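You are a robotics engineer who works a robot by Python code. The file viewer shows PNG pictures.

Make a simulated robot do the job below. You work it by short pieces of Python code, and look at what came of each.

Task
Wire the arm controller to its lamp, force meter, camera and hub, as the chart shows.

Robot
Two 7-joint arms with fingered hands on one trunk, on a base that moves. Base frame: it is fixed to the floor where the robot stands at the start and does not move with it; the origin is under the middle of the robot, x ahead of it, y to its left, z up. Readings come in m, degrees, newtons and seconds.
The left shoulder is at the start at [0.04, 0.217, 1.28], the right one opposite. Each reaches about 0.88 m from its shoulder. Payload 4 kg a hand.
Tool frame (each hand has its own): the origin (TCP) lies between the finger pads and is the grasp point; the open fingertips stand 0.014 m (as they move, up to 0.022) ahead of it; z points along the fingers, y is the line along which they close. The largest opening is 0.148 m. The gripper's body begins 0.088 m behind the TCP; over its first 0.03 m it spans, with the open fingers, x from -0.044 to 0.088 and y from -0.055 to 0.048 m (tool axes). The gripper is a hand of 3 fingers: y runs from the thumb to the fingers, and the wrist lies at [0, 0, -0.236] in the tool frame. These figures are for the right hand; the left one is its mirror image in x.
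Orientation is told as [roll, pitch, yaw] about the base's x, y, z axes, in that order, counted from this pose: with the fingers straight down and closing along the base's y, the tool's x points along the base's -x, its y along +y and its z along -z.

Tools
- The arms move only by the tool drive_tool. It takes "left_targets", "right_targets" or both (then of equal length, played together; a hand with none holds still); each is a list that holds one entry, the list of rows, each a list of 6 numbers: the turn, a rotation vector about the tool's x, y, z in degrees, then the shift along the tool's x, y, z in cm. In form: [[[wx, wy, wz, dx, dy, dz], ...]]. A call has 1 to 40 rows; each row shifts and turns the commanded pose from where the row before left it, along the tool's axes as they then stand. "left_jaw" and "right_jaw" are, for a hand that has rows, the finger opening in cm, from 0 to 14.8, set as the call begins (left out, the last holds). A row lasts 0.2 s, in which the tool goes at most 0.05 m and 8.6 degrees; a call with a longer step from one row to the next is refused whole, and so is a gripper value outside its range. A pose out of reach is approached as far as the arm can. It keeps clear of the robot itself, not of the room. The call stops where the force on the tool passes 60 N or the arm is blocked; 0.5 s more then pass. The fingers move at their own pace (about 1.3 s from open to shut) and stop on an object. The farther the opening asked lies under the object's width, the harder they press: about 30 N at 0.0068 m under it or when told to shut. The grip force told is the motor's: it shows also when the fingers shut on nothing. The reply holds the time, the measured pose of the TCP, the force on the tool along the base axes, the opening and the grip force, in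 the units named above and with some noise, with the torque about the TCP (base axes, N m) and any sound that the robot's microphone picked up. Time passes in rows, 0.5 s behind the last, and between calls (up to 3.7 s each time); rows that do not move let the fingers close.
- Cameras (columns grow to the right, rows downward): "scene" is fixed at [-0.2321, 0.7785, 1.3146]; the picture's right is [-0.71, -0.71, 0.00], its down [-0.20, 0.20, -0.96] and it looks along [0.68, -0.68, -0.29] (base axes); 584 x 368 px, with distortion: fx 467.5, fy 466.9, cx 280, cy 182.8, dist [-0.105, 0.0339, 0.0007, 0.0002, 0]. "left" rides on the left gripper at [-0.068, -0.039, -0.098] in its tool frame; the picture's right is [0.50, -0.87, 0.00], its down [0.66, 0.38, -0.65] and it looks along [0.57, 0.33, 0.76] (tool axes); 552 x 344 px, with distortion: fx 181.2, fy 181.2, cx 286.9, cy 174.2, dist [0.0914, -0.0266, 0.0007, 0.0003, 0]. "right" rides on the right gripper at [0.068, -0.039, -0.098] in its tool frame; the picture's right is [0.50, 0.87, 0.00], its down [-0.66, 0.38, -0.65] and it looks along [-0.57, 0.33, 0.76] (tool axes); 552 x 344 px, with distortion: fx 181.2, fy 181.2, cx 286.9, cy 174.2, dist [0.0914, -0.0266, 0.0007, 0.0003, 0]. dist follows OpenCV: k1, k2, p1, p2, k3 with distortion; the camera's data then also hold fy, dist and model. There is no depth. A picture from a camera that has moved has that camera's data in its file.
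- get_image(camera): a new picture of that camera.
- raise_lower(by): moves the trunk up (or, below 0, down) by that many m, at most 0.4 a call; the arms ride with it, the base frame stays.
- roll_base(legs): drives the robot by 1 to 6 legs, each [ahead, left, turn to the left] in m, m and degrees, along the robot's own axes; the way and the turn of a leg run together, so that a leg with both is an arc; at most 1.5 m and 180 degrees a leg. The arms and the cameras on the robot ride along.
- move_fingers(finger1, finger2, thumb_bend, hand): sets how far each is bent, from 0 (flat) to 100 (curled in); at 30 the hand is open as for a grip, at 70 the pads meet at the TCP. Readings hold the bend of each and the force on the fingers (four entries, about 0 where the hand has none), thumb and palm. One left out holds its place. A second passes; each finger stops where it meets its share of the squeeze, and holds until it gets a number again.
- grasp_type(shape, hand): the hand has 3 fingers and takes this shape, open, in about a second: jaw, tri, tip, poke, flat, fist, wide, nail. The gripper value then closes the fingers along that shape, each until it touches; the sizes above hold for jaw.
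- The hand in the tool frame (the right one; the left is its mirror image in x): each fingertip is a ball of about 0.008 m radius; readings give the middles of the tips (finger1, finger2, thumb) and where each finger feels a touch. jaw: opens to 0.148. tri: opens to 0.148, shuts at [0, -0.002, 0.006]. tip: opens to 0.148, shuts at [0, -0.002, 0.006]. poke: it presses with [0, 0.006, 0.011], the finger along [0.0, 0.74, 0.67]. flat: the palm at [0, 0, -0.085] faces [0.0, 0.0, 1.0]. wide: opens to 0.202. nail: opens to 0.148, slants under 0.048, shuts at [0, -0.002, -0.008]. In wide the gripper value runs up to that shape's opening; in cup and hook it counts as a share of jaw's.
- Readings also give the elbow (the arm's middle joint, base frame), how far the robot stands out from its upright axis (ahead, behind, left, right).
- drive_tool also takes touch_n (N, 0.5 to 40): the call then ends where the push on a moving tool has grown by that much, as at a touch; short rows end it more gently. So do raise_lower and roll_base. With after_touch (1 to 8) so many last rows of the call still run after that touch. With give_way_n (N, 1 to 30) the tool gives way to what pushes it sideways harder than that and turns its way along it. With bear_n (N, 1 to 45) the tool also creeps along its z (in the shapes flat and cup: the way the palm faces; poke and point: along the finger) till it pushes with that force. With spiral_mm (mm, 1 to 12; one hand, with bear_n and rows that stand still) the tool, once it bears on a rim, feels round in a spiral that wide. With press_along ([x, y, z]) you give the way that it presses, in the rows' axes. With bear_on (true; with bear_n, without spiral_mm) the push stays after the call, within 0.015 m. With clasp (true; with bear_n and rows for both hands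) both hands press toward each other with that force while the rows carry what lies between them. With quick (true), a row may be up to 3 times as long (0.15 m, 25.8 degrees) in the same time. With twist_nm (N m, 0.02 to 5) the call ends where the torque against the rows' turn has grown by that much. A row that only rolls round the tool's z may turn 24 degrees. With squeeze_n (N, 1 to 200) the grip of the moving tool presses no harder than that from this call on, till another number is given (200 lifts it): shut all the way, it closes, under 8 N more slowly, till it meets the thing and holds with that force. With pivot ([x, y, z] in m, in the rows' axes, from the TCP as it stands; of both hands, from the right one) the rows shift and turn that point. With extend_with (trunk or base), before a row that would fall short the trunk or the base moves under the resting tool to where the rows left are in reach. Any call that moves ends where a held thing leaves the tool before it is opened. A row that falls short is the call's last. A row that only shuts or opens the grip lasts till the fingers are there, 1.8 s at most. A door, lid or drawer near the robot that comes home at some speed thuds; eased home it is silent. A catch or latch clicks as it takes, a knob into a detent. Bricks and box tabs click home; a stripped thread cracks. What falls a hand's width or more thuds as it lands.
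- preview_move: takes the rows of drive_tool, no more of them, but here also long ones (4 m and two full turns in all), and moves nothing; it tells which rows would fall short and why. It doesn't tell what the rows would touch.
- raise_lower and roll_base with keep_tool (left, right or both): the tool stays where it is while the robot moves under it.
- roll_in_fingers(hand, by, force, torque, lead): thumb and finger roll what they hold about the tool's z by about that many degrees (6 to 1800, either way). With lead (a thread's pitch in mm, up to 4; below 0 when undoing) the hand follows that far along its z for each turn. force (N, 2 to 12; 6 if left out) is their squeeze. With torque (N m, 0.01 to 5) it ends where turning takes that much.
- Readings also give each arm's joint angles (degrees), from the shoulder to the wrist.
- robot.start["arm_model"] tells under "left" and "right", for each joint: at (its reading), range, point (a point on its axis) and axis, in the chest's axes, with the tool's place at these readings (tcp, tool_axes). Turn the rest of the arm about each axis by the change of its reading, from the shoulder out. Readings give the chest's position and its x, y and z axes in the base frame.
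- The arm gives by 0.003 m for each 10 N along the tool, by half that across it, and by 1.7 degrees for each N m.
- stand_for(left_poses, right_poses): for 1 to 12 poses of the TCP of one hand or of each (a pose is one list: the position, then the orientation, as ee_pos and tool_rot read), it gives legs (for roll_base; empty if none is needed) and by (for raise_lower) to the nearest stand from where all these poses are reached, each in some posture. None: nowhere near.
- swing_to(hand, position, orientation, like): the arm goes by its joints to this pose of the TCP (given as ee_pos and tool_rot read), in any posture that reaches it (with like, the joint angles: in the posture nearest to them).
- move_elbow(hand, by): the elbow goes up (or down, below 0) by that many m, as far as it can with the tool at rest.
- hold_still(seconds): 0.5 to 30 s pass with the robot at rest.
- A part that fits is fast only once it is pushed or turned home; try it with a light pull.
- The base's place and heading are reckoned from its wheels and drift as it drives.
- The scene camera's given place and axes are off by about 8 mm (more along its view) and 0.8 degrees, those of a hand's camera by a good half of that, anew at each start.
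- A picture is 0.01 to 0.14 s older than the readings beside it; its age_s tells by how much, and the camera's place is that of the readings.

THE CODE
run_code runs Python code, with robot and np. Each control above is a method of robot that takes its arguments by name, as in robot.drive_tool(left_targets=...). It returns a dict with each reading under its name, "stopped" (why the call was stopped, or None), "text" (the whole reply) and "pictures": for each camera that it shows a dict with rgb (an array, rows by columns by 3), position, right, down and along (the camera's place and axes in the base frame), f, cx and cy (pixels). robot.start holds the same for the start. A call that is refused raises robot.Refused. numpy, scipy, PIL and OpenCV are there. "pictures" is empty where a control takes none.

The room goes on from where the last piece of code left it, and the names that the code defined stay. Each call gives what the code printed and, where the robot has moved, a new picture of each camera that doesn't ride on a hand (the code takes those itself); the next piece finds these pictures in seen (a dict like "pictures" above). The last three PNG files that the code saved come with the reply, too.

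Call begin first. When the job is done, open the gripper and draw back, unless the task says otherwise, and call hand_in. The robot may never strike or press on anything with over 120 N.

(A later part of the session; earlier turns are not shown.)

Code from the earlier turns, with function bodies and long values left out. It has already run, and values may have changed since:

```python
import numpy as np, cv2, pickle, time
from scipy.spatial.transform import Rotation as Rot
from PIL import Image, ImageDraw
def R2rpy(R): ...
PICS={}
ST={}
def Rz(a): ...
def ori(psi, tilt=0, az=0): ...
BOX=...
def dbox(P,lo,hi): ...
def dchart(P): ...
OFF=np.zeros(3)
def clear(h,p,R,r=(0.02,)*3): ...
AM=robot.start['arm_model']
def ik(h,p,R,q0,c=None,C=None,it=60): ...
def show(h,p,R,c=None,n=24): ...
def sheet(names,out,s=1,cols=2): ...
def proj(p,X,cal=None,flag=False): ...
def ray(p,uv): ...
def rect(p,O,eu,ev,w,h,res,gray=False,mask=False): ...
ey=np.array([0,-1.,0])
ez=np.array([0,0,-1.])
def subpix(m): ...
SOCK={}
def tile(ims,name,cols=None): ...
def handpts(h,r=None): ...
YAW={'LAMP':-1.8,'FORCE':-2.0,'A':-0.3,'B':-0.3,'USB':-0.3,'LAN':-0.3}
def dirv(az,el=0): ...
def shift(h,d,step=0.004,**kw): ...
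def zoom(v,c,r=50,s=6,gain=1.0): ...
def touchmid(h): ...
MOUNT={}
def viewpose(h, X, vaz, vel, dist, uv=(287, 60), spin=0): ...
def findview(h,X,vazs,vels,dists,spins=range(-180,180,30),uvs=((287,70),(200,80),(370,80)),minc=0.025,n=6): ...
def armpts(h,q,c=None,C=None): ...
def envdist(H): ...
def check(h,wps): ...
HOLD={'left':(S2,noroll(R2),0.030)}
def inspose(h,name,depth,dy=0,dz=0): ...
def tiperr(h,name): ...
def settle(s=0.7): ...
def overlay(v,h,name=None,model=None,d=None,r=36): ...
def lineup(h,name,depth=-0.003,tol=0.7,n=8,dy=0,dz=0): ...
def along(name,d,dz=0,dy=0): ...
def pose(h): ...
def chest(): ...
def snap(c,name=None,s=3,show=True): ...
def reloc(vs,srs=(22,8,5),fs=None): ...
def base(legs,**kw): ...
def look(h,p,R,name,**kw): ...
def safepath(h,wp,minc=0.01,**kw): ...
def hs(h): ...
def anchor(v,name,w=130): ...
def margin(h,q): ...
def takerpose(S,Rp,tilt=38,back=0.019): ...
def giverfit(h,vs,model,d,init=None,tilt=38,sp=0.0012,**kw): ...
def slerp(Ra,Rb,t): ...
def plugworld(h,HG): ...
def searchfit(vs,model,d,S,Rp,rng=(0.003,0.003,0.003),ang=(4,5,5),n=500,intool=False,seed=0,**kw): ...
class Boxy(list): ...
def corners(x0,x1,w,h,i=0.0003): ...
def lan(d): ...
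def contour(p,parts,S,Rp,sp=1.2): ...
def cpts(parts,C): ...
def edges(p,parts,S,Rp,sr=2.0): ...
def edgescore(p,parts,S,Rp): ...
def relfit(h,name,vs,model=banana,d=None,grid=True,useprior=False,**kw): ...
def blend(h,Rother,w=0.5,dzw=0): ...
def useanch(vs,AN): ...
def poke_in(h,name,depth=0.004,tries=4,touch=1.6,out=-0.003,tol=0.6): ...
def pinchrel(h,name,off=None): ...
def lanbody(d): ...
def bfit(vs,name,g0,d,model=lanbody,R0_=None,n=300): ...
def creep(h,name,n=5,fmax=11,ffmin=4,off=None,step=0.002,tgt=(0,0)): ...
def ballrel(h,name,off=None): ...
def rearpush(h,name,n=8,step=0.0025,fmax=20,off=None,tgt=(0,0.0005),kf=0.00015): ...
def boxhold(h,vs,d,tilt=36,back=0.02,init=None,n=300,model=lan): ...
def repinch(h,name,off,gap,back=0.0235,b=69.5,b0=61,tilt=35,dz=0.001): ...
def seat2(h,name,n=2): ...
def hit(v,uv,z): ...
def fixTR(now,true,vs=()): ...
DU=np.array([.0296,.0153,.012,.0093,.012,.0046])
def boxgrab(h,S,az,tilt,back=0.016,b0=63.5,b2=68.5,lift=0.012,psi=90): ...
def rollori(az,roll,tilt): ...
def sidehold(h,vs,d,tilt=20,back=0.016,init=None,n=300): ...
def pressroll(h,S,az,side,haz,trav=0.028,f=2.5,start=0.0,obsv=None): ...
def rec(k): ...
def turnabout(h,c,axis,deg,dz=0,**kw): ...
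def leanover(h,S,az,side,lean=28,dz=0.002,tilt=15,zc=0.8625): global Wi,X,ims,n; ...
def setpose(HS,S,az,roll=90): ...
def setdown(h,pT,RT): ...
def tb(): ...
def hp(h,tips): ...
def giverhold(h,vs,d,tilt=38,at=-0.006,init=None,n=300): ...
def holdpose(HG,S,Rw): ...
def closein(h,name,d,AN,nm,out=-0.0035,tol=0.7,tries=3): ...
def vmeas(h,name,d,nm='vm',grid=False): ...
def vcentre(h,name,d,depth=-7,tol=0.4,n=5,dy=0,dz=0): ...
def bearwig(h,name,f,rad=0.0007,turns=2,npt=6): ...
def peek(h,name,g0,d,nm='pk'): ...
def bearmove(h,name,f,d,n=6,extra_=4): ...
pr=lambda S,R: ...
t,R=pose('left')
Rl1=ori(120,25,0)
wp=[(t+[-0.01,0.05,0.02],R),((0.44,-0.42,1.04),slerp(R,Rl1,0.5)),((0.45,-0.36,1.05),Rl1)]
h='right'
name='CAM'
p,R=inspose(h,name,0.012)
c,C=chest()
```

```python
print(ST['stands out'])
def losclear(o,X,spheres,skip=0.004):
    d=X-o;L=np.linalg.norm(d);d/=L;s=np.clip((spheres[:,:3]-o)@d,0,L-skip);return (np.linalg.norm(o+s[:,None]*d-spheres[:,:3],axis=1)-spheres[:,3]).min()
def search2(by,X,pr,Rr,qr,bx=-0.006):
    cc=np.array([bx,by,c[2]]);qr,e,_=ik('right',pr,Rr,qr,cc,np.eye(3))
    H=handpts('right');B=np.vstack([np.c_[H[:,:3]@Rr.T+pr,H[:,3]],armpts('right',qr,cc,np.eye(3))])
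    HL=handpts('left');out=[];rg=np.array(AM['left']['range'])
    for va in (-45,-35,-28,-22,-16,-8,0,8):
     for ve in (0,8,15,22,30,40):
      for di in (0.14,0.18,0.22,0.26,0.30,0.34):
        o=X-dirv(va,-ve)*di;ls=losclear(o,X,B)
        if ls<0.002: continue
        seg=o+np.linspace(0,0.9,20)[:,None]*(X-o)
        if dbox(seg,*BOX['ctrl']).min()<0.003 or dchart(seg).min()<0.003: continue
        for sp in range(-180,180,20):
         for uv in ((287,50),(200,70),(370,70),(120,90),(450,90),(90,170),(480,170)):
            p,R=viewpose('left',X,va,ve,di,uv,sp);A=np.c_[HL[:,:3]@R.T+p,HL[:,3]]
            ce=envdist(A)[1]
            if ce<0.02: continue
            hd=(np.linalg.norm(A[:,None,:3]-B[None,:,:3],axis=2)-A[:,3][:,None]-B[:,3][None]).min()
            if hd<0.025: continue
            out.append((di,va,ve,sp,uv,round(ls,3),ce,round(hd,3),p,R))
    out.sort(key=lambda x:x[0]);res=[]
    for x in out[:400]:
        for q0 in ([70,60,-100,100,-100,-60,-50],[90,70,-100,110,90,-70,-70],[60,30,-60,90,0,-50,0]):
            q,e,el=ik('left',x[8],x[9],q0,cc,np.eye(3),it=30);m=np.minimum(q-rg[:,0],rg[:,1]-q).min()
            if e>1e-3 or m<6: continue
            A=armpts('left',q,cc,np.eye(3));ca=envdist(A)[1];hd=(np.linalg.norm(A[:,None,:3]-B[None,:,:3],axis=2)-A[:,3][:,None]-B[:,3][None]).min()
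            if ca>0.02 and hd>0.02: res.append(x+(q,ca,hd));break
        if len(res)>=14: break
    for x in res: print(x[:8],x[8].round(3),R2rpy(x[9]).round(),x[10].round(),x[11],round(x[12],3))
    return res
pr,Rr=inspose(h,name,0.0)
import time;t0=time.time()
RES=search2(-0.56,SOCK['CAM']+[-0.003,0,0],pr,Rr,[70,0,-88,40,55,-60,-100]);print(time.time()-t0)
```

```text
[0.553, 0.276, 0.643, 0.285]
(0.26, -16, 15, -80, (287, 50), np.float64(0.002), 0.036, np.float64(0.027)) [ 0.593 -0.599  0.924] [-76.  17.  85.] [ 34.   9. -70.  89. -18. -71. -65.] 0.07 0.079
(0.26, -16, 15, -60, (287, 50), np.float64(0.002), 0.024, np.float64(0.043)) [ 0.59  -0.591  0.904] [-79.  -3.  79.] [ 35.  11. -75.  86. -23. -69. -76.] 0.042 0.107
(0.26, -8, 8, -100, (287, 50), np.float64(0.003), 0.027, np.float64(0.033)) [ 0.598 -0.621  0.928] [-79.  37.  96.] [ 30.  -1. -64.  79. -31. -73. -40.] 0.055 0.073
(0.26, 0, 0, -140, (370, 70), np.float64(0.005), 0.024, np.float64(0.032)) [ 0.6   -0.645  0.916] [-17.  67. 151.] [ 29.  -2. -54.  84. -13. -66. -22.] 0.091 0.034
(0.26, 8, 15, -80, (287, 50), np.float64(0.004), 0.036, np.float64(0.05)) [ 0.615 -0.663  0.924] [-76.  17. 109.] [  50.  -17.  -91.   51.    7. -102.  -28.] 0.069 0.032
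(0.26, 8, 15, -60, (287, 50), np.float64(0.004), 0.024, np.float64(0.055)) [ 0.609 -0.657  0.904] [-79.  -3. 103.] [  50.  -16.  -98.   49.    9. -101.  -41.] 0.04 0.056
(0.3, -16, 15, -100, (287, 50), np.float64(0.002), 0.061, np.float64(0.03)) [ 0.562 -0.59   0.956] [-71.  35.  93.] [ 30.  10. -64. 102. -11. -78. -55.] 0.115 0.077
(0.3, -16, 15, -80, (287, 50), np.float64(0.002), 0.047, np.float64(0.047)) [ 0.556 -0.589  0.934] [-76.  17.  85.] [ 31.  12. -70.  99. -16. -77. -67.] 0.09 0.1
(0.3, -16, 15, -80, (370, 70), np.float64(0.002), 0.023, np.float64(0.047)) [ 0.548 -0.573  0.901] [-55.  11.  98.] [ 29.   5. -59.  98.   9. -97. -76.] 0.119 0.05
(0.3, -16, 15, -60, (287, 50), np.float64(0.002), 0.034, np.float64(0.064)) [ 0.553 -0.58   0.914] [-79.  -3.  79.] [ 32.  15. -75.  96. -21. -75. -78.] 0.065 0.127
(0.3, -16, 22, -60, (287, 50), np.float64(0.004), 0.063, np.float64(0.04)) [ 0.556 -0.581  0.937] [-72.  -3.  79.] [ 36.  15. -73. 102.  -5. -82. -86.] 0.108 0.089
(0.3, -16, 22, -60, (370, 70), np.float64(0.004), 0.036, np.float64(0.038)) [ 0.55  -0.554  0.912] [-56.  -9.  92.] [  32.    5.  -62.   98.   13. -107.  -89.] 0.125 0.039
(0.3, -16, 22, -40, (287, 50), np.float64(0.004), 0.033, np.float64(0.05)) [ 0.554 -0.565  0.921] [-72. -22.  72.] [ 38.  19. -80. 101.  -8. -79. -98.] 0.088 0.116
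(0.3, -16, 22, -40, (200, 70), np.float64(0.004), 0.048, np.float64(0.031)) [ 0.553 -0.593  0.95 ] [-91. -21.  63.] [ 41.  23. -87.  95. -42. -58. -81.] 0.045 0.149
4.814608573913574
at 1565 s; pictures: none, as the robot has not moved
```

```python
pr,Rr=inspose(h,name,-0.19,dy=-0.02,dz=0.075);print(pr,R2rpy(Rr))
wp=[(pr,Rr)];check(h,wp)
safepath(h,wp,step=0.015,ang=4,touch_n=4)
hs(h);snap('right','r0');snap('left','l0',show=False)
```

```text
[ 0.5299 -0.5936  0.9785] [-39.866   -0.0577  85.9952]
hand ('chart', 0.091) arm ('table', 0.16) other arm 0.113 ik err 0.0 q [  50.  -19.  -63.   77.   43. -125.  -69.]
hand ('chart', 0.091) arm ('table', 0.16) other arm 0.113 ik err 0.0 q [  50.  -19.  -63.   77.   43. -125.  -69.]
right t 1569.8 pos [ 0.5216 -0.6086  0.9792] rpy [-40.3, 0.1, 85.4] F [-0.3, 1.0, -0.1] T [0.0, -0.01, 0.01] open 0.0396 g 7.7 | stopped: None
  ff [8.4, 8.3] bend [66.0, 66.0] tips [[14.1, 2.9, 8.2], [-13.3, 4.6, 7.9]] touch [[7.4, 2.8, 8.0], [-8.0, 4.2, 8.6]] sep 15.5 z [0.9724, 0.971] F [-0.3, 1.0, -0.1]
at 1570 s; pictures: scene, r0.png
```

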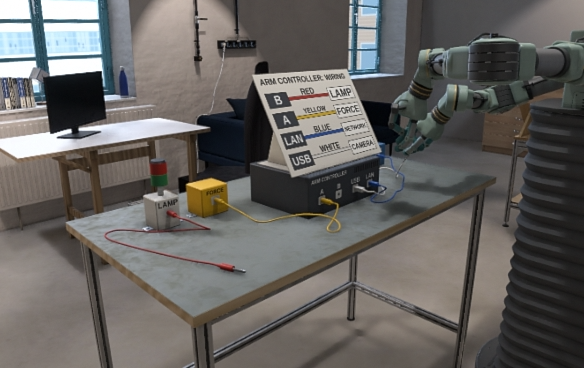

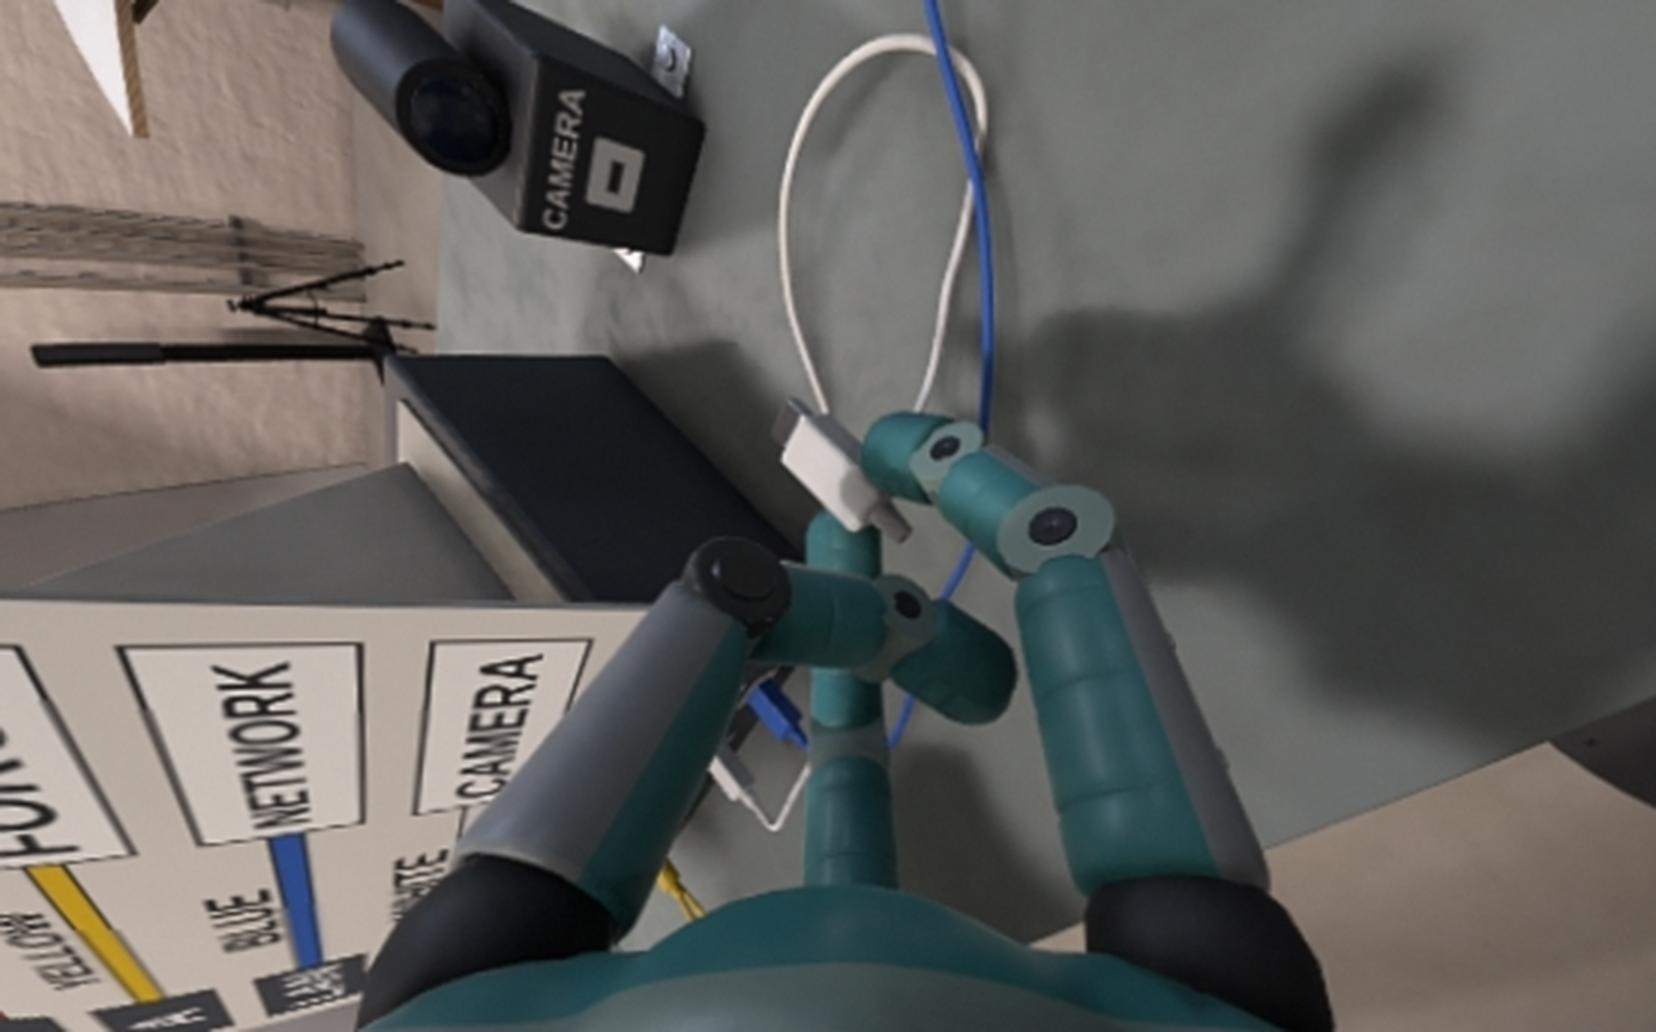

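```python
base([[0,0.22,0]],keep_tool='right',touch_n=4);tb();hs(h);print(pose(h)[0],ST['right_joint angles'])
look('left',(0.47,-0.30,1.05),ori(120,25,0),'c1')
look('left',(0.47,-0.40,1.05),ori(100,25,0),'c2')
reloc(['c1','c2']);tb();print(pose(h)[0],R2rpy(pose(h)[1]))
```

```text
base [-0.0156, -0.5488, -1.3] None [0.556, 0.276, 0.643, 0.372]
  true [-0.003 -0.542] -0.6
  ff [8.3, 8.4] bend [66.0, 66.0] tips [[14.1, 2.9, 8.2], [-13.3, 4.6, 7.9]] touch [[8.1, 2.7, 9.0], [-8.5, 3.5, 8.7]] sep 16.6 z [0.9719, 0.9716] F [-0.3, -0.6, -0.6]
[ 0.531  -0.5934  0.9805] [63.7, 19.9, -80.8, 114.6, 69.4, -124.1, -50.0]
left t 1576.5 pos [ 0.4634 -0.3159  1.0492] rpy [-22.2, 12.1, 116.9] F [-0.1, 0.1, 0.3] T [-0.03, 0.0, 0.0] open 0.0368 g 0.0 | stopped: None
left t 1578.2 pos [ 0.4622 -0.413   1.0497] rpy [-24.7, 4.3, 98.8] F [0.4, -0.6, -0.6] T [0.01, -0.03, -0.02] open 0.0362 g 0.1 | stopped: None
17 corr mm,deg [-0.06  2.38  0.91 -0.04] med px 0.13
19 corr mm,deg [-0.11  0.02  0.03  0.01] med px 0.13
18 corr mm,deg [ 0.03  0.    0.   -0.01] med px 0.13
  true [-0.002 -0.54 ] -0.7
[ 0.5311 -0.5905  0.9802] [-40.3      0.      86.1127]
at 1579 s; pictures: scene
```

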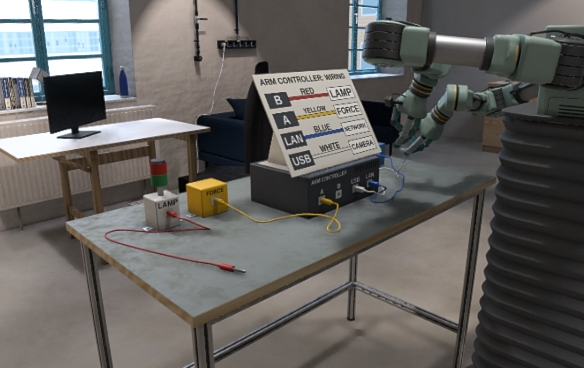

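```python
S_,R_=plugworld(h,HOLD[h+'0']);print(S_,R2rpy(R_))
out=findview('left',S_,(-100,-85,-70,-55),(10,25,40),(0.13,0.16,0.19),n=8)
```

```text
[ 0.5595 -0.591   0.9717] [-179.9234    0.4311  178.6176]
(-70, 10, 0.19, -180, (200, 80), np.float64(0.037), np.float64(0.037), array([ 51.,  40., -67., 113.,  34., -40., -20.])) [ 0.572 -0.507  1.042] [  42.   62. -179.]
(-70, 25, 0.19, -180, (200, 80), np.float64(0.045), np.float64(0.038), array([ 68.,  36., -78., 113.,  52., -59., -16.])) [ 0.579 -0.527  1.058] [ 17.  55. 160.]
(-70, 10, 0.19, -60, (370, 80), np.float64(0.032), np.float64(0.036), array([  61.,   41., -105.,  112.,  -17.,  -38.,  -81.])) [ 0.502 -0.514  0.928] [-68.  -5.  42.]
(-85, 40, 0.19, -180, (200, 80), np.float64(0.038), np.float64(0.041), array([ 80.,  28., -83.,  98.,  80., -63., -45.])) [ 0.597 -0.558  1.069] [  1.  44. 133.]
(-100, 40, 0.19, -180, (200, 80), np.float64(0.031), np.float64(0.047), array([ 79.,  26., -80.,  88.,  98., -59., -77.])) [ 0.604 -0.569  1.069] [  1.  44. 118.]
(-55, 10, 0.19, -30, (287, 70), np.float64(0.032), np.float64(0.039), array([  69.,   29., -133.,  101.,  -52.,  -71.,  -50.])) [ 0.487 -0.538  0.938] [-90. -32.  40.]
(-55, 25, 0.19, 0, (287, 70), np.float64(0.026), np.float64(0.036), array([  80.,   35., -134.,  107.,  -54.,  -47.,  -85.])) [ 0.505 -0.514  0.954] [-63. -58.  11.]
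at 1579 s; pictures: none, as the robot has not moved
```

```python
safepath('left',[((0.43,-0.30,1.06),ori(120,25,0))])
wp=[inspose(h,name,-0.09,dy=-0.008,dz=0.03),inspose(h,name,-0.05,dz=0.005),inspose(h,name,-0.025)]
safepath(h,wp,step=0.012,ang=4,touch_n=4);settle(0.5)
hs(h);P=snap('right','ca1');anchor('ca1',name,170)
sheet([overlay('ca1',h,name,lan,DU,r=45)]) if False else None
Image.fromarray(overlay('ca1',h,name,lan,DU,r=45)).save('ov.png')
```

```text
hand ('ctrl', 0.111) arm ('rib', 0.242) other arm 0.087 ik err 0.0002 q [  99.   58. -103.  138.   92.  -95.  -37.]
left t 1580.1 pos [ 0.4253 -0.3157  1.0584] rpy [-21.6, 12.2, 116.8] F [-0.1, -0.4, -0.4] T [0.04, -0.02, 0.06] open 0.0364 g 0.0 | stopped: None
hand ('chart', 0.032) arm ('chart', 0.053) other arm 0.16 ik err 0.0001 q [ 65.   7. -82.  62.  50. -76. -89.]
right t 1588.0 pos [ 0.6866 -0.5972  0.9012] rpy [-39.8, -0.3, 85.6] F [0.3, -0.2, -0.6] T [0.0, 0.02, -0.02] open 0.0396 g 8.6 | stopped: None
  ff [8.2, 8.3] bend [66.0, 66.0] tips [[13.6, 3.2, 8.3], [-13.3, 4.6, 7.9]] touch [[7.7, 2.8, 8.4], [-7.3, 4.2, 7.6]] sep 15.1 z [0.8949, 0.8946] F [0.1, 0.5, -0.8]
ca1 anchor mm [-0.1 -0.2 -0.2] hole [13.6  6. ]
at 1589 s; pictures: scene, ca1.png, ov.png
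```

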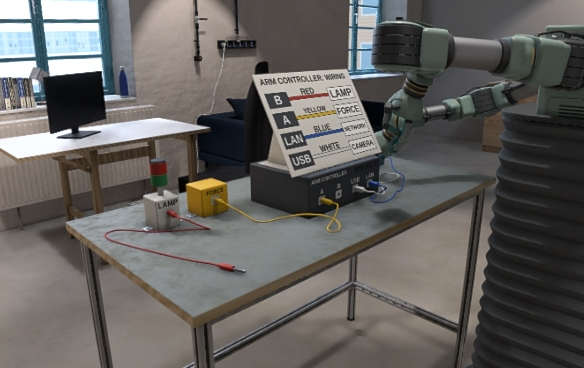

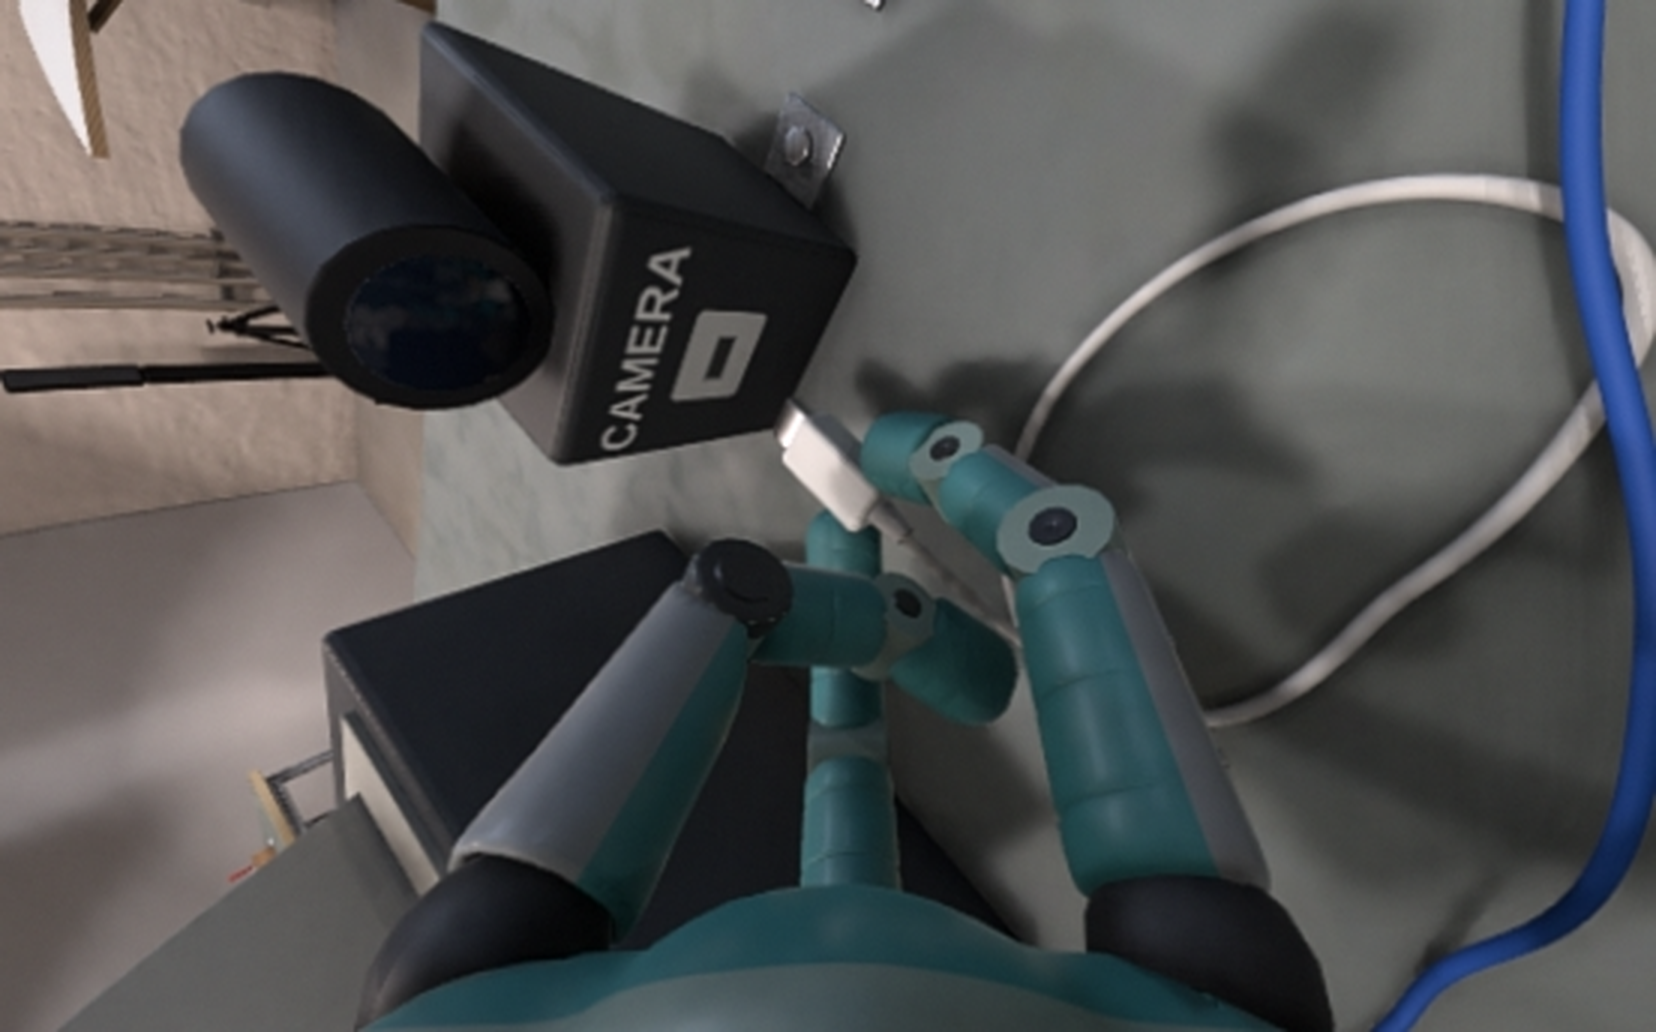

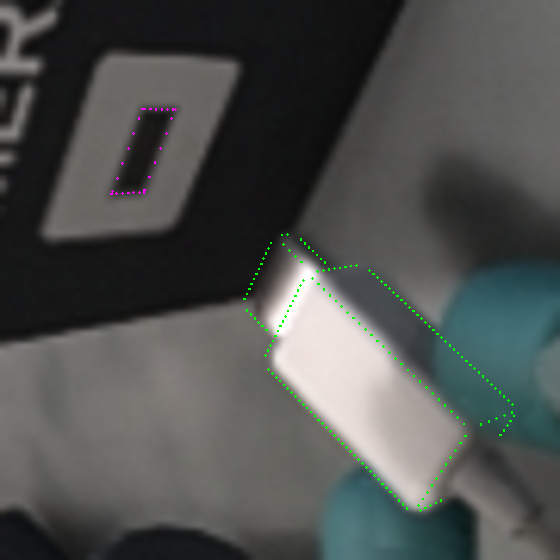

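```python
p=PICS['ca1'];o,d=ray(p,(430/3,318/3));X=o+d*((-0.5795-o[1])/d[1]);print('lens front',X.round(4))
o,d=ray(p,(552/3,310/3));print((o+d*((X[0]-o[0])/d[0])).round(4));o,d=ray(p,(305/3,312/3));print((o+d*((X[0]-o[0])/d[0])).round(4))
pp,R=inspose(h,name,0.012);H=handpts(h);print((H[12:18,:3]@R.T+pp).round(3))
HK=HOLD[h+'0']
relfit(h,name,['ca1'],lan,DU,grid=False)
Image.fromarray(overlay('ca1',h,name,lan,DU,r=45)).save('ov.png')
```

```text
lens front [ 0.7717 -0.5795  0.9567]
[ 0.7717 -0.5828  0.9339]
[ 0.7717 -0.5797  0.9742]
[[ 0.686 -0.575  0.915]
 [ 0.7   -0.576  0.927]
 [ 0.714 -0.577  0.94 ]
 [ 0.729 -0.579  0.953]
 [ 0.717 -0.578  0.974]
 [ 0.705 -0.577  0.995]]
S [ 722.9 -579.1  893.5] dir [ 0.9993 -0.0349 -0.0119] d [29.6 15.3 12.   9.3 12.   4.6] n [101] med px 0.1 sd [0.28 0.29 0.43 0.81 0.78 0.7 ] shift [[0.0, 0.0]]
tip rel socket [-25.8  -0.6  -1.3] roll 0.3 pitch-up -0.7 yaw -0.5 in hand: tip(tool) mm [ -1.6 -22.3  31.1] roll 0.2 pitch-up -2.6 yaw 1.9
at 1589 s; pictures: fit.png, ov.png
```

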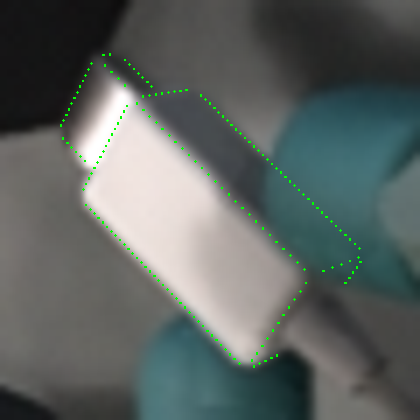

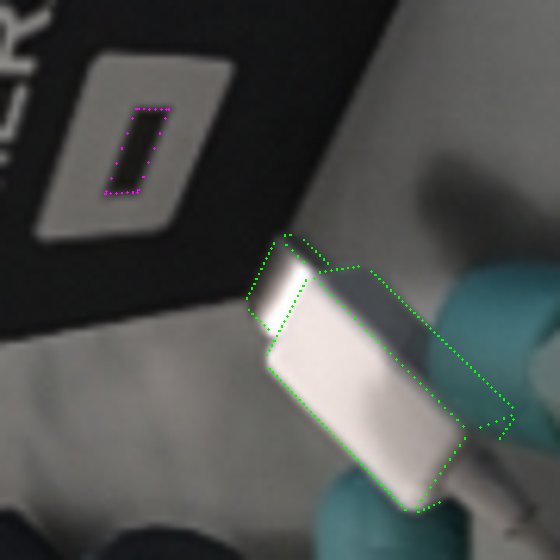

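```python
lineup(h,name,-0.0075);settle(0.5)
def v1(nm):
    snap(h,nm,show=False);relfit(h,name,[nm],lan,DU,grid=False,q=True);return tiperr(h,name)
HK=HOLD[h+'0']
e=v1('ca2');hs(h)
Image.fromarray(np.hstack([overlay('ca2',h,name,lan,DU,r=35),np.array(Image.fromarray(zoom('ca2',proj(PICS['ca2'],SOCK[name]+[-0.008,0,0]),r=28,s=10,gain=1.3)))[:560,:560]])).save('ov.png')
```

```text
[[-18.3, -0.6, -1.3], [0.8, 0.2, 1.4], [-0.2, -0.5, -0.4]]
ca2 anchor mm [ 0.5 -0.2  0.3] hole [13.8  6.2]
tip rel socket [-7.5 -0.3 -0.7] roll -0.2 pitch-up -0.6 yaw 0.1 in hand: tip(tool) mm [ -1.7 -21.5  31.4] roll 0.1 pitch-up -3.3 yaw 2.1
  ff [8.3, 8.2] bend [66.0, 66.0] tips [[13.6, 3.2, 8.3], [-13.3, 4.6, 7.9]] touch [[8.3, 3.1, 9.0], [-8.4, 4.0, 8.5]] sep 16.7 z [0.8947, 0.8945] F [0.1, -0.9, -0.6]
at 1592 s; pictures: scene, fit.png, ov.png
```

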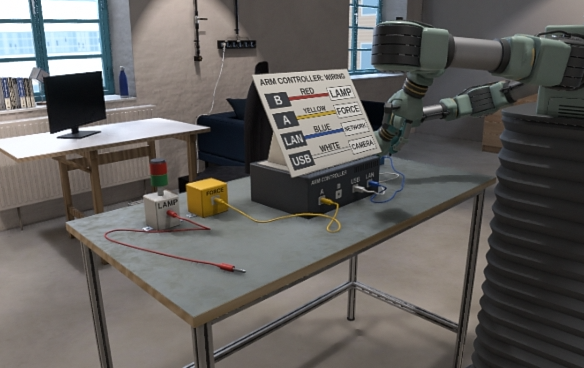

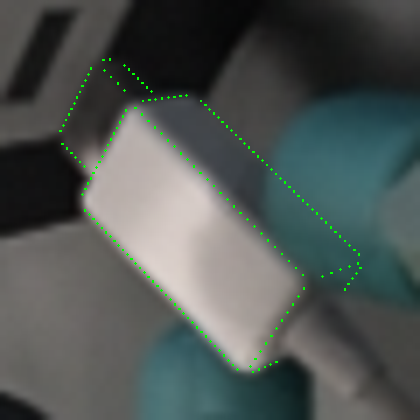

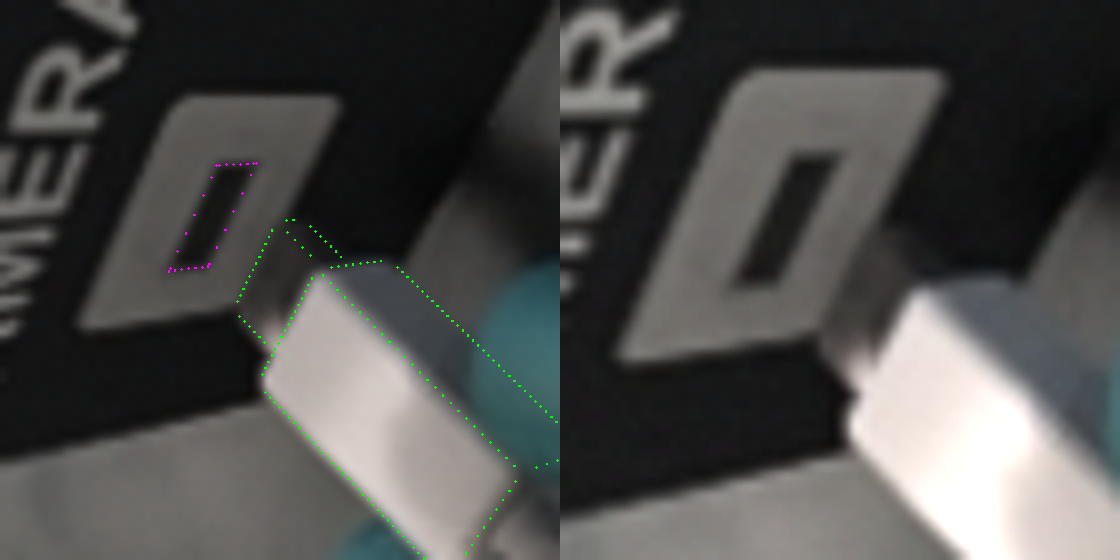

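```python
AN=[PICS['ca2']['anch']]
shift(h,[0.002,0.0003,0.0007],step=0.001,q=True);settle(0.5);print(tiperr(h,name).round(1))
r=shift(h,Rz(YAW[name])@np.array([0.0085,0,0]),step=0.001,touch_n=2);settle(1.0)
print(tiperr(h,name).round(1),ST[h+'_mean force']);hs(h)
snap(h,'ca3',show=False);useanch(['ca3'],AN)
def ov2(v): Image.fromarray(np.hstack([overlay(v,h,name,lan,DU,r=35),np.array(Image.fromarray(zoom(v,proj(PICS[v],SOCK[name]+[-0.008,0,0]),r=28,s=10,gain=1.3)))[:560,:560]])).save('ov.png')
ov2('ca3')
```

```text
[-5.5 -0.5 -0.3]
right t 1595.1 pos [ 0.7111 -0.5983  0.9013] rpy [-40.7, 0.2, 85.9] F [-2.3, 0.7, 0.2] T [0.0, 0.0, -0.01] open 0.0395 g 7.7 | stopped: stopped in row 8 (right hand): the force on the tool changed by as much as was asked; the commanded pose now lies on the row's line, as far along as the tool got
  >> ['stopped in row 8 (right hand): the force on the tool changed by as much as was asked; the commanded pose now l']
[-1.1 -0.7 -0.9] [-1.64, 0.08, -0.07]
  ff [8.5, 8.6] bend [66.0, 66.0] tips [[13.2, 3.6, 8.7], [-13.3, 4.6, 7.9]] touch [[8.7, 3.1, 6.8], [-8.4, 3.9, 7.8]] sep 17.1 z [0.8962, 0.8949] F [-2.5, -0.3, -0.2]
at 1596 s; pictures: scene, ov.png
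```

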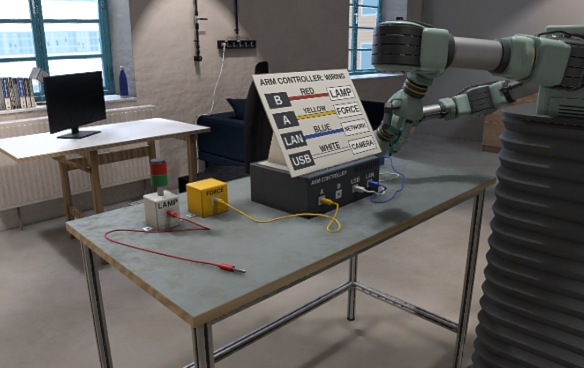

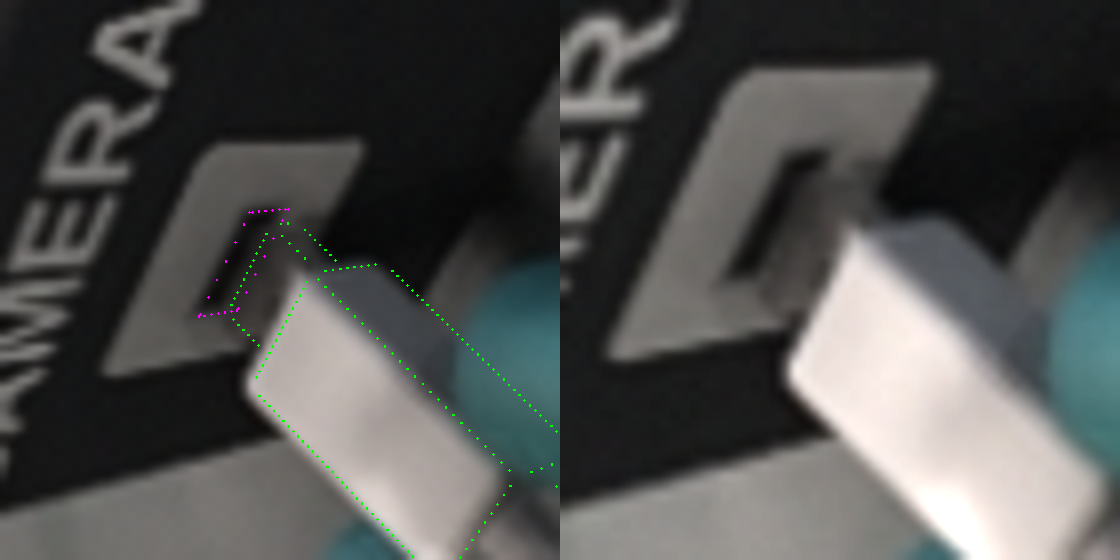

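```python
def cfit(h,name,v,d,x0=0.0,sx=0.0001,model=lan,n=200):
    t,R=PICS[v]['tcp'];S,Rp,L=HOLD[h];Sw,Rw=R@S+t,R@Rp;Q=Rz(YAW[name]);R0_=Rw.copy()
    pr=lambda S,R:np.r_[((Q.T@(S+R[:,0]*L-SOCK[name]))[0]-x0)/sx,Rot.from_matrix(R0_.T@R).as_rotvec(degrees=True)/1.5]
    Sw,Rw,_=searchfit([v],model,d,Sw,Rw,rng=(0.002,0.002,0.002),ang=(2,2,2),n=n,shs=0.05,prior=pr,q=True)
    e=Q.T@(Sw+Rw[:,0]*L-SOCK[name])*1000;eul=Rot.from_matrix(Q.T@Rw).as_euler('xyz',degrees=True)
    print('tip',e.round(1),'roll %.1f pitch-up %.1f yaw %.1f'%(eul[0],-eul[1],eul[2]));return R.T@(Sw-t),R.T@Rw,L
HC=cfit(h,name,'ca3',DU)
```

```text
tip [-0.   0.4 -0.8] roll -0.3 pitch-up 0.4 yaw 0.6
at 1596 s; pictures: fit.png
```

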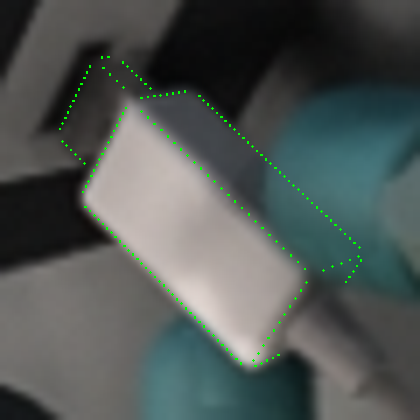

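```python
HOLD[h]=HC;print(tiperr(h,name).round(1))
shift(h,[-0.002,-0.0002,0.0011],step=0.001,q=True);settle(0.5);print(tiperr(h,name).round(1))
r=shift(h,Rz(YAW[name])@np.array([0.0055,0,0]),step=0.0007,touch_n=2);settle(1.0)
print(tiperr(h,name).round(1),ST[h+'_mean force']);hs(h)
snap(h,'ca4',show=False);useanch(['ca4'],AN);ov2('ca4')
```

```text
[-0.   0.4 -0.8]
[-1.6  1.   0.5]
right t 1599.7 pos [ 0.7129 -0.598   0.9028] rpy [-40.7, 0.2, 85.9] F [-0.3, 0.0, 0.2] T [0.02, 0.0, -0.03] open 0.0395 g 8.7 | stopped: stopped in row 7 (right hand): the force on the tool changed by as much as was asked; the commanded pose now lies on the row's line, as far along as the tool got
  >> ['stopped in row 7 (right hand): the force on the tool changed by as much as was asked; the commanded pose now l']
[1.5 0.9 0.1] [-1.11, -0.17, 0.11]
  ff [8.5, 8.3] bend [66.0, 66.0] tips [[13.2, 3.6, 8.7], [-13.3, 4.6, 7.9]] touch [[7.8, 2.5, 8.3], [-7.7, 3.8, 8.5]] sep 15.6 z [0.8963, 0.8953] F [-1.2, 0.3, -0.1]
at 1601 s; pictures: scene, ov.png
```

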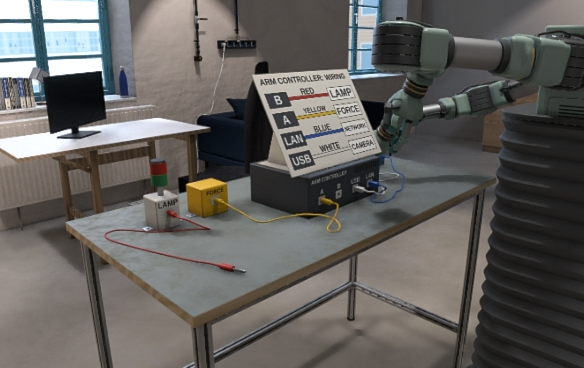

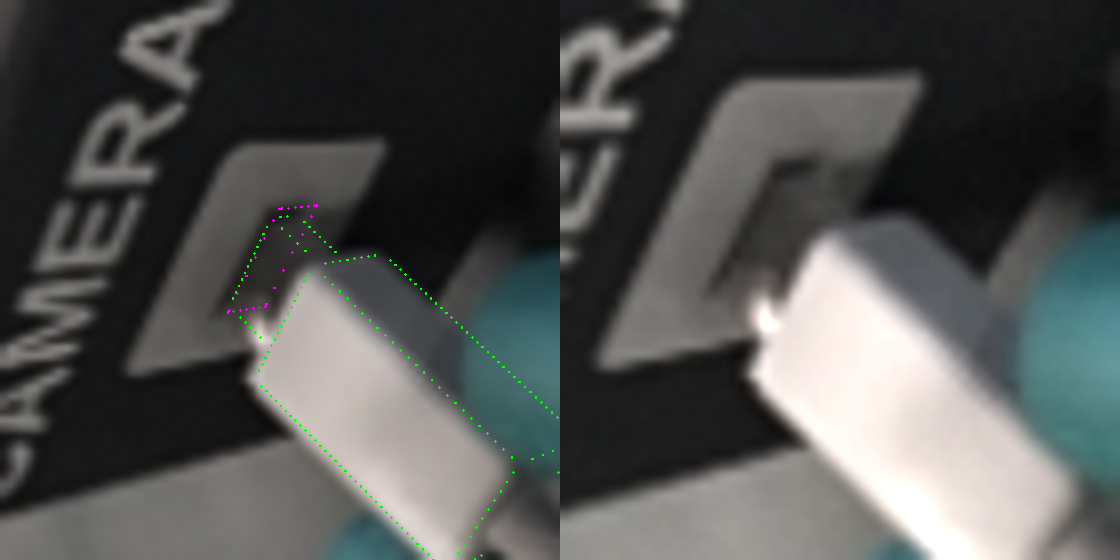

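```python
def st(nm):
    print('   model tip',tiperr(h,name).round(1));snap(h,nm,show=False);useanch([nm],AN);return np.hstack([overlay(nm,h,name,lan,DU,r=35)])
ims=[]
bearwig(h,name,4);ims.append(st('ca5'))
bearwig(h,name,6);ims.append(st('ca6'))
tile(ims,'ov.png',2)
```

```text
bear 4 None [] moved [ 1.6 -0.1  0.3] F [-3.35, -0.33, 0.18]
  ff [9.3, 8.8] bend [66.0, 66.0] tips [[13.3, 3.3, 7.9], [-13.3, 4.6, 7.9]] touch [[8.1, 3.1, 7.9], [-7.6, 3.4, 7.7]] sep 15.7 z [0.8966, 0.8965] F [-4.9, 0.1, 1.1]
   model tip [3.1 0.8 0.3]
bear 6 None [] moved [ 2.   1.1 -0.4] F [-5.06, -0.04, -0.4]
  ff [9.7, 9.2] bend [66.0, 66.0] tips [[12.7, 4.3, 7.6], [-13.2, 5.6, 8.1]] touch [[8.2, 3.6, 8.9], [-7.3, 4.7, 8.5]] sep 15.5 z [0.8951, 0.8946] F [-5.3, -0.1, -0.8]
   model tip [ 5.   1.8 -0.1]
at 1608 s; pictures: scene, ov.png
```

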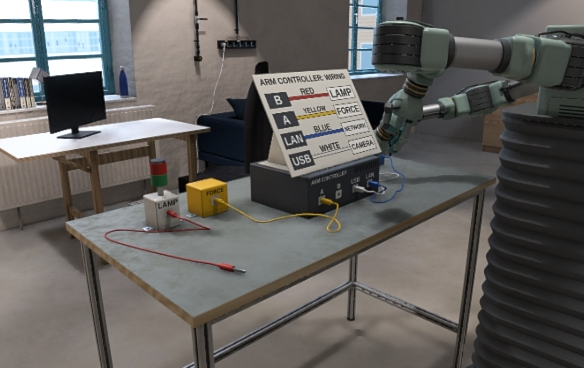

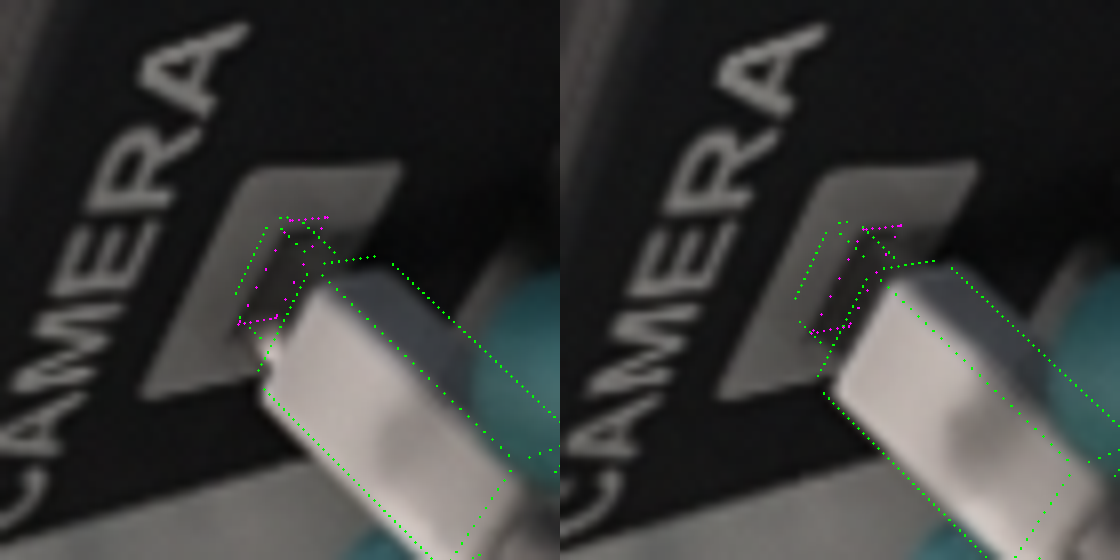

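```python
def tanch(v,ref,name,dz=0.016,w=260,hh=110,res=0.0002,sr=20):
    eu=Rz(YAW[name])@ey;X=SOCK[name]+[0,0,dz]
    T=rect(PICS[ref],X,eu,ez,w,hh,res,True);p=PICS[v]
    if 'anch' in p: p['position']=p['position']-p['anch'];del p['anch']
    I=rect(p,X,eu,ez,w+2*sr,hh+2*sr,res,True);r=subpix(cv2.matchTemplate(I,T,cv2.TM_CCOEFF_NORMED))
    uv=proj(p,X+res*(r[0]*eu+r[1]*ez));o,d=ray(p,uv);e=(X-o)-d*((X-o)@d)
    p['position']=np.array(p['position'])+e;p['anch']=e;print('anchor',(e*1000).round(1),round(r[2],3));return T
def hfit(v,name,d,g0,ref='ca2'):
    tanch(v,ref,name);Q=Rz(YAW[name])
    def pr(S,R):
        s=Q.T@(S-SOCK[name]);a=Q.T@R[:,0];y=s-a*s[0]/a[0];return np.r_[y[1]/0.0004,y[2]/0.0004,Rot.from_matrix(Q.T@R).as_rotvec(degrees=True)/[2,5,4]]
    S,R,_=searchfit([v],lanbody,d,along(name,-g0),Q,rng=(0.003,0.001,0.001),ang=(2,5,4),n=300,prior=pr,q=True)
    e=Q.T@(S-SOCK[name])*1000;eul=Rot.from_matrix(Q.T@R).as_euler('xyz',degrees=True)
    print('shoulder',e.round(1),'roll %.1f pitch-up %.1f yaw %.1f'%(eul[0],-eul[1],eul[2]));return S,R
for v in ('ca4','ca5','ca6'): hfit(v,name,DU,0.007)
```

```text
anchor [-0.1 -0.8 -0.7] 0.991
shoulder [-8.2  0.1  0.1] roll 0.4 pitch-up 1.5 yaw -0.4
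anchor [ 0.7 -1.6 -0.6] 0.964
shoulder [-7.5  0.  -0.1] roll 0.1 pitch-up 1.7 yaw -0.4
anchor [ 0.4 -0.7 -0.2] 0.974
shoulder [-7.2 -0.3  0. ] roll 0.9 pitch-up 0.7 yaw 0.5
at 1608 s; pictures: fit.png
```

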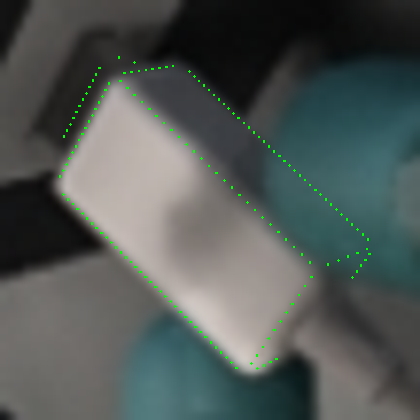

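```python
def pk(nm,g0):
    snap(h,nm,show=False);return hfit(nm,name,DU,g0)
bearwig(h,name,7.5);S_,R_=pk('ca7',0.006)
g=(SOCK[name]-S_)[0]
if abs(R_[2,0])<0.07:
    bearwig(h,name,9);S_,R_=pk('ca8',g-0.001)
```

```text
bear 7.5 None [] moved [ 1.  -0.1  0.7] F [-6.22, 0.03, -0.37]
  ff [9.9, 9.4] bend [66.0, 66.0] tips [[12.7, 4.3, 7.6], [-13.2, 5.6, 8.1]] touch [[8.1, 4.1, 8.0], [-8.0, 5.5, 8.3]] sep 16.2 z [0.8961, 0.8949] F [-6.5, 0.4, 0.3]
anchor [-0.4  0.4 -0. ] 0.991
shoulder [-6.1 -0.3 -0.1] roll 1.1 pitch-up 1.9 yaw 0.2
bear 9 None [] moved [ 0.  -1.3  0. ] F [-9.28, -0.13, 0.12]
  ff [10.2, 9.5] bend [65.0, 66.0] tips [[14.0, 5.6, 8.5], [-12.7, 6.0, 9.1]] touch [[8.1, 4.9, 8.2], [-7.2, 6.1, 8.4]] sep 15.3 z [0.8955, 0.8945] F [-9.2, 0.2, -0.1]
anchor [ 0.3 -0.2  0.1] 0.978
shoulder [-6.2 -0.5  0. ] roll 0.9 pitch-up 1.4 yaw 1.6
at 1614 s; pictures: scene, fit.png
```

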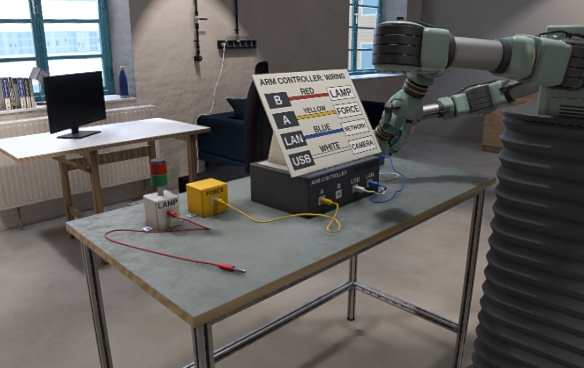

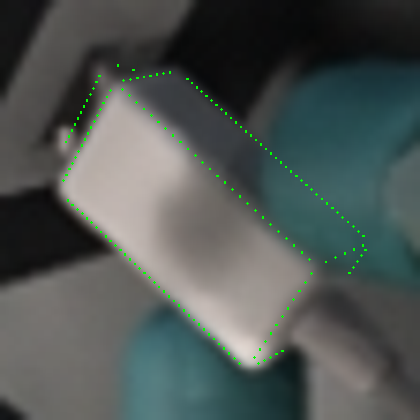

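```python
bearmove(h,name,9,[0,0.0008,0.0012]);S_,R_=pk('ca9',0.0055);g=(SOCK[name]-S_)[0]
hd=bearwig(h,name,9.8);S_,R_=pk('ca10',g-0.001 if not hd else 0.001)
```

```text
bear 9 None [] moved [1.2 1.3 0.2] F [-8.66, -0.57, -0.22]
  ff [10.4, 9.3] bend [65.0, 66.0] tips [[14.2, 5.1, 8.9], [-12.7, 6.0, 9.1]] touch [[9.6, 5.4, 9.1], [-6.5, 6.0, 8.8]] sep 16.1 z [0.8947, 0.8944] F [-8.9, -0.3, -0.2]
anchor [-0.3 -0.4 -0.5] 0.987
shoulder [-5.5 -0.2  0. ] roll 1.4 pitch-up 1.0 yaw -0.3
bear 9.8 None [] moved [ 0.9  0.9 -0.3] F [-9.36, -0.51, 0.18]
  ff [10.6, 9.4] bend [65.0, 66.0] tips [[14.0, 6.3, 10.2], [-12.7, 6.0, 9.1]] touch [[9.7, 6.0, 9.3], [-7.0, 5.7, 9.0]] sep 16.7 z [0.8938, 0.8942] F [-9.3, -0.5, 0.1]
anchor [ 0.1 -1.1 -0.7] 0.984
shoulder [-5.5 -0.1  0. ] roll 1.1 pitch-up 1.6 yaw -0.6
at 1621 s; pictures: scene, fit.png
```

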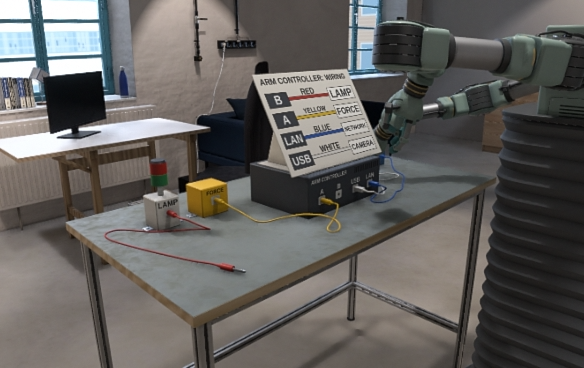

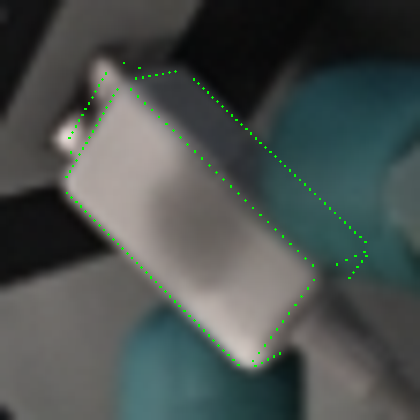

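```python
def pin(S_,R_,v):
    t,R=PICS[v]['tcp'];G=R@touchmid(h)+t+PICS[v]['anch'];print('pinch in plug frame',(R_.T@(G-S_)*1000).round(1))
pin(S_,R_,'ca10')
hd=bearmove(h,name,10,[0,0,0.001]);S_,R_=pk('ca11',0.005 if not hd else 0.001);pin(S_,R_,'ca11');g=(SOCK[name]-S_)[0]
if not hd:
    hd=bearwig(h,name,10.3);S_,R_=pk('ca12',g-0.001 if not hd else 0.001);pin(S_,R_,'ca12')
```

```text
pinch in plug frame [-23.3  -1.2  -0.8]
bear 10 None [] moved [ 0.6 -0.5  2. ] F [-9.79, -0.23, -0.24]
  ff [10.5, 9.4] bend [65.0, 65.0] tips [[14.0, 6.3, 10.2], [-12.7, 6.0, 9.1]] touch [[9.0, 5.8, 8.0], [-7.2, 7.9, 8.7]] sep 16.4 z [0.8969, 0.895] F [-9.6, 0.3, 0.0]
anchor [ 1.3 -1.1  0.1] 0.938
shoulder [-5.4 -0.2  0.2] roll 1.5 pitch-up 0.1 yaw -0.4
pinch in plug frame [-22.8  -0.9   1.3]
bear 10.3 None [] moved [ 1.  -0.6 -1.6] F [-10.05, -0.34, 0.06]
  ff [10.5, 9.3] bend [65.0, 65.0] tips [[14.0, 6.3, 10.2], [-12.8, 7.2, 10.1]] touch [[9.7, 6.4, 8.8], [-6.6, 7.0, 9.1]] sep 16.3 z [0.8943, 0.8937] F [-9.2, -0.5, 0.0]
anchor [ 0.5 -0.3  0.1] 0.977
shoulder [-4.7 -0.1  0. ] roll 1.4 pitch-up 1.5 yaw -1.3
pinch in plug frame [-22.8  -1.9   0. ]
at 1627 s; pictures: scene, fit.png
```

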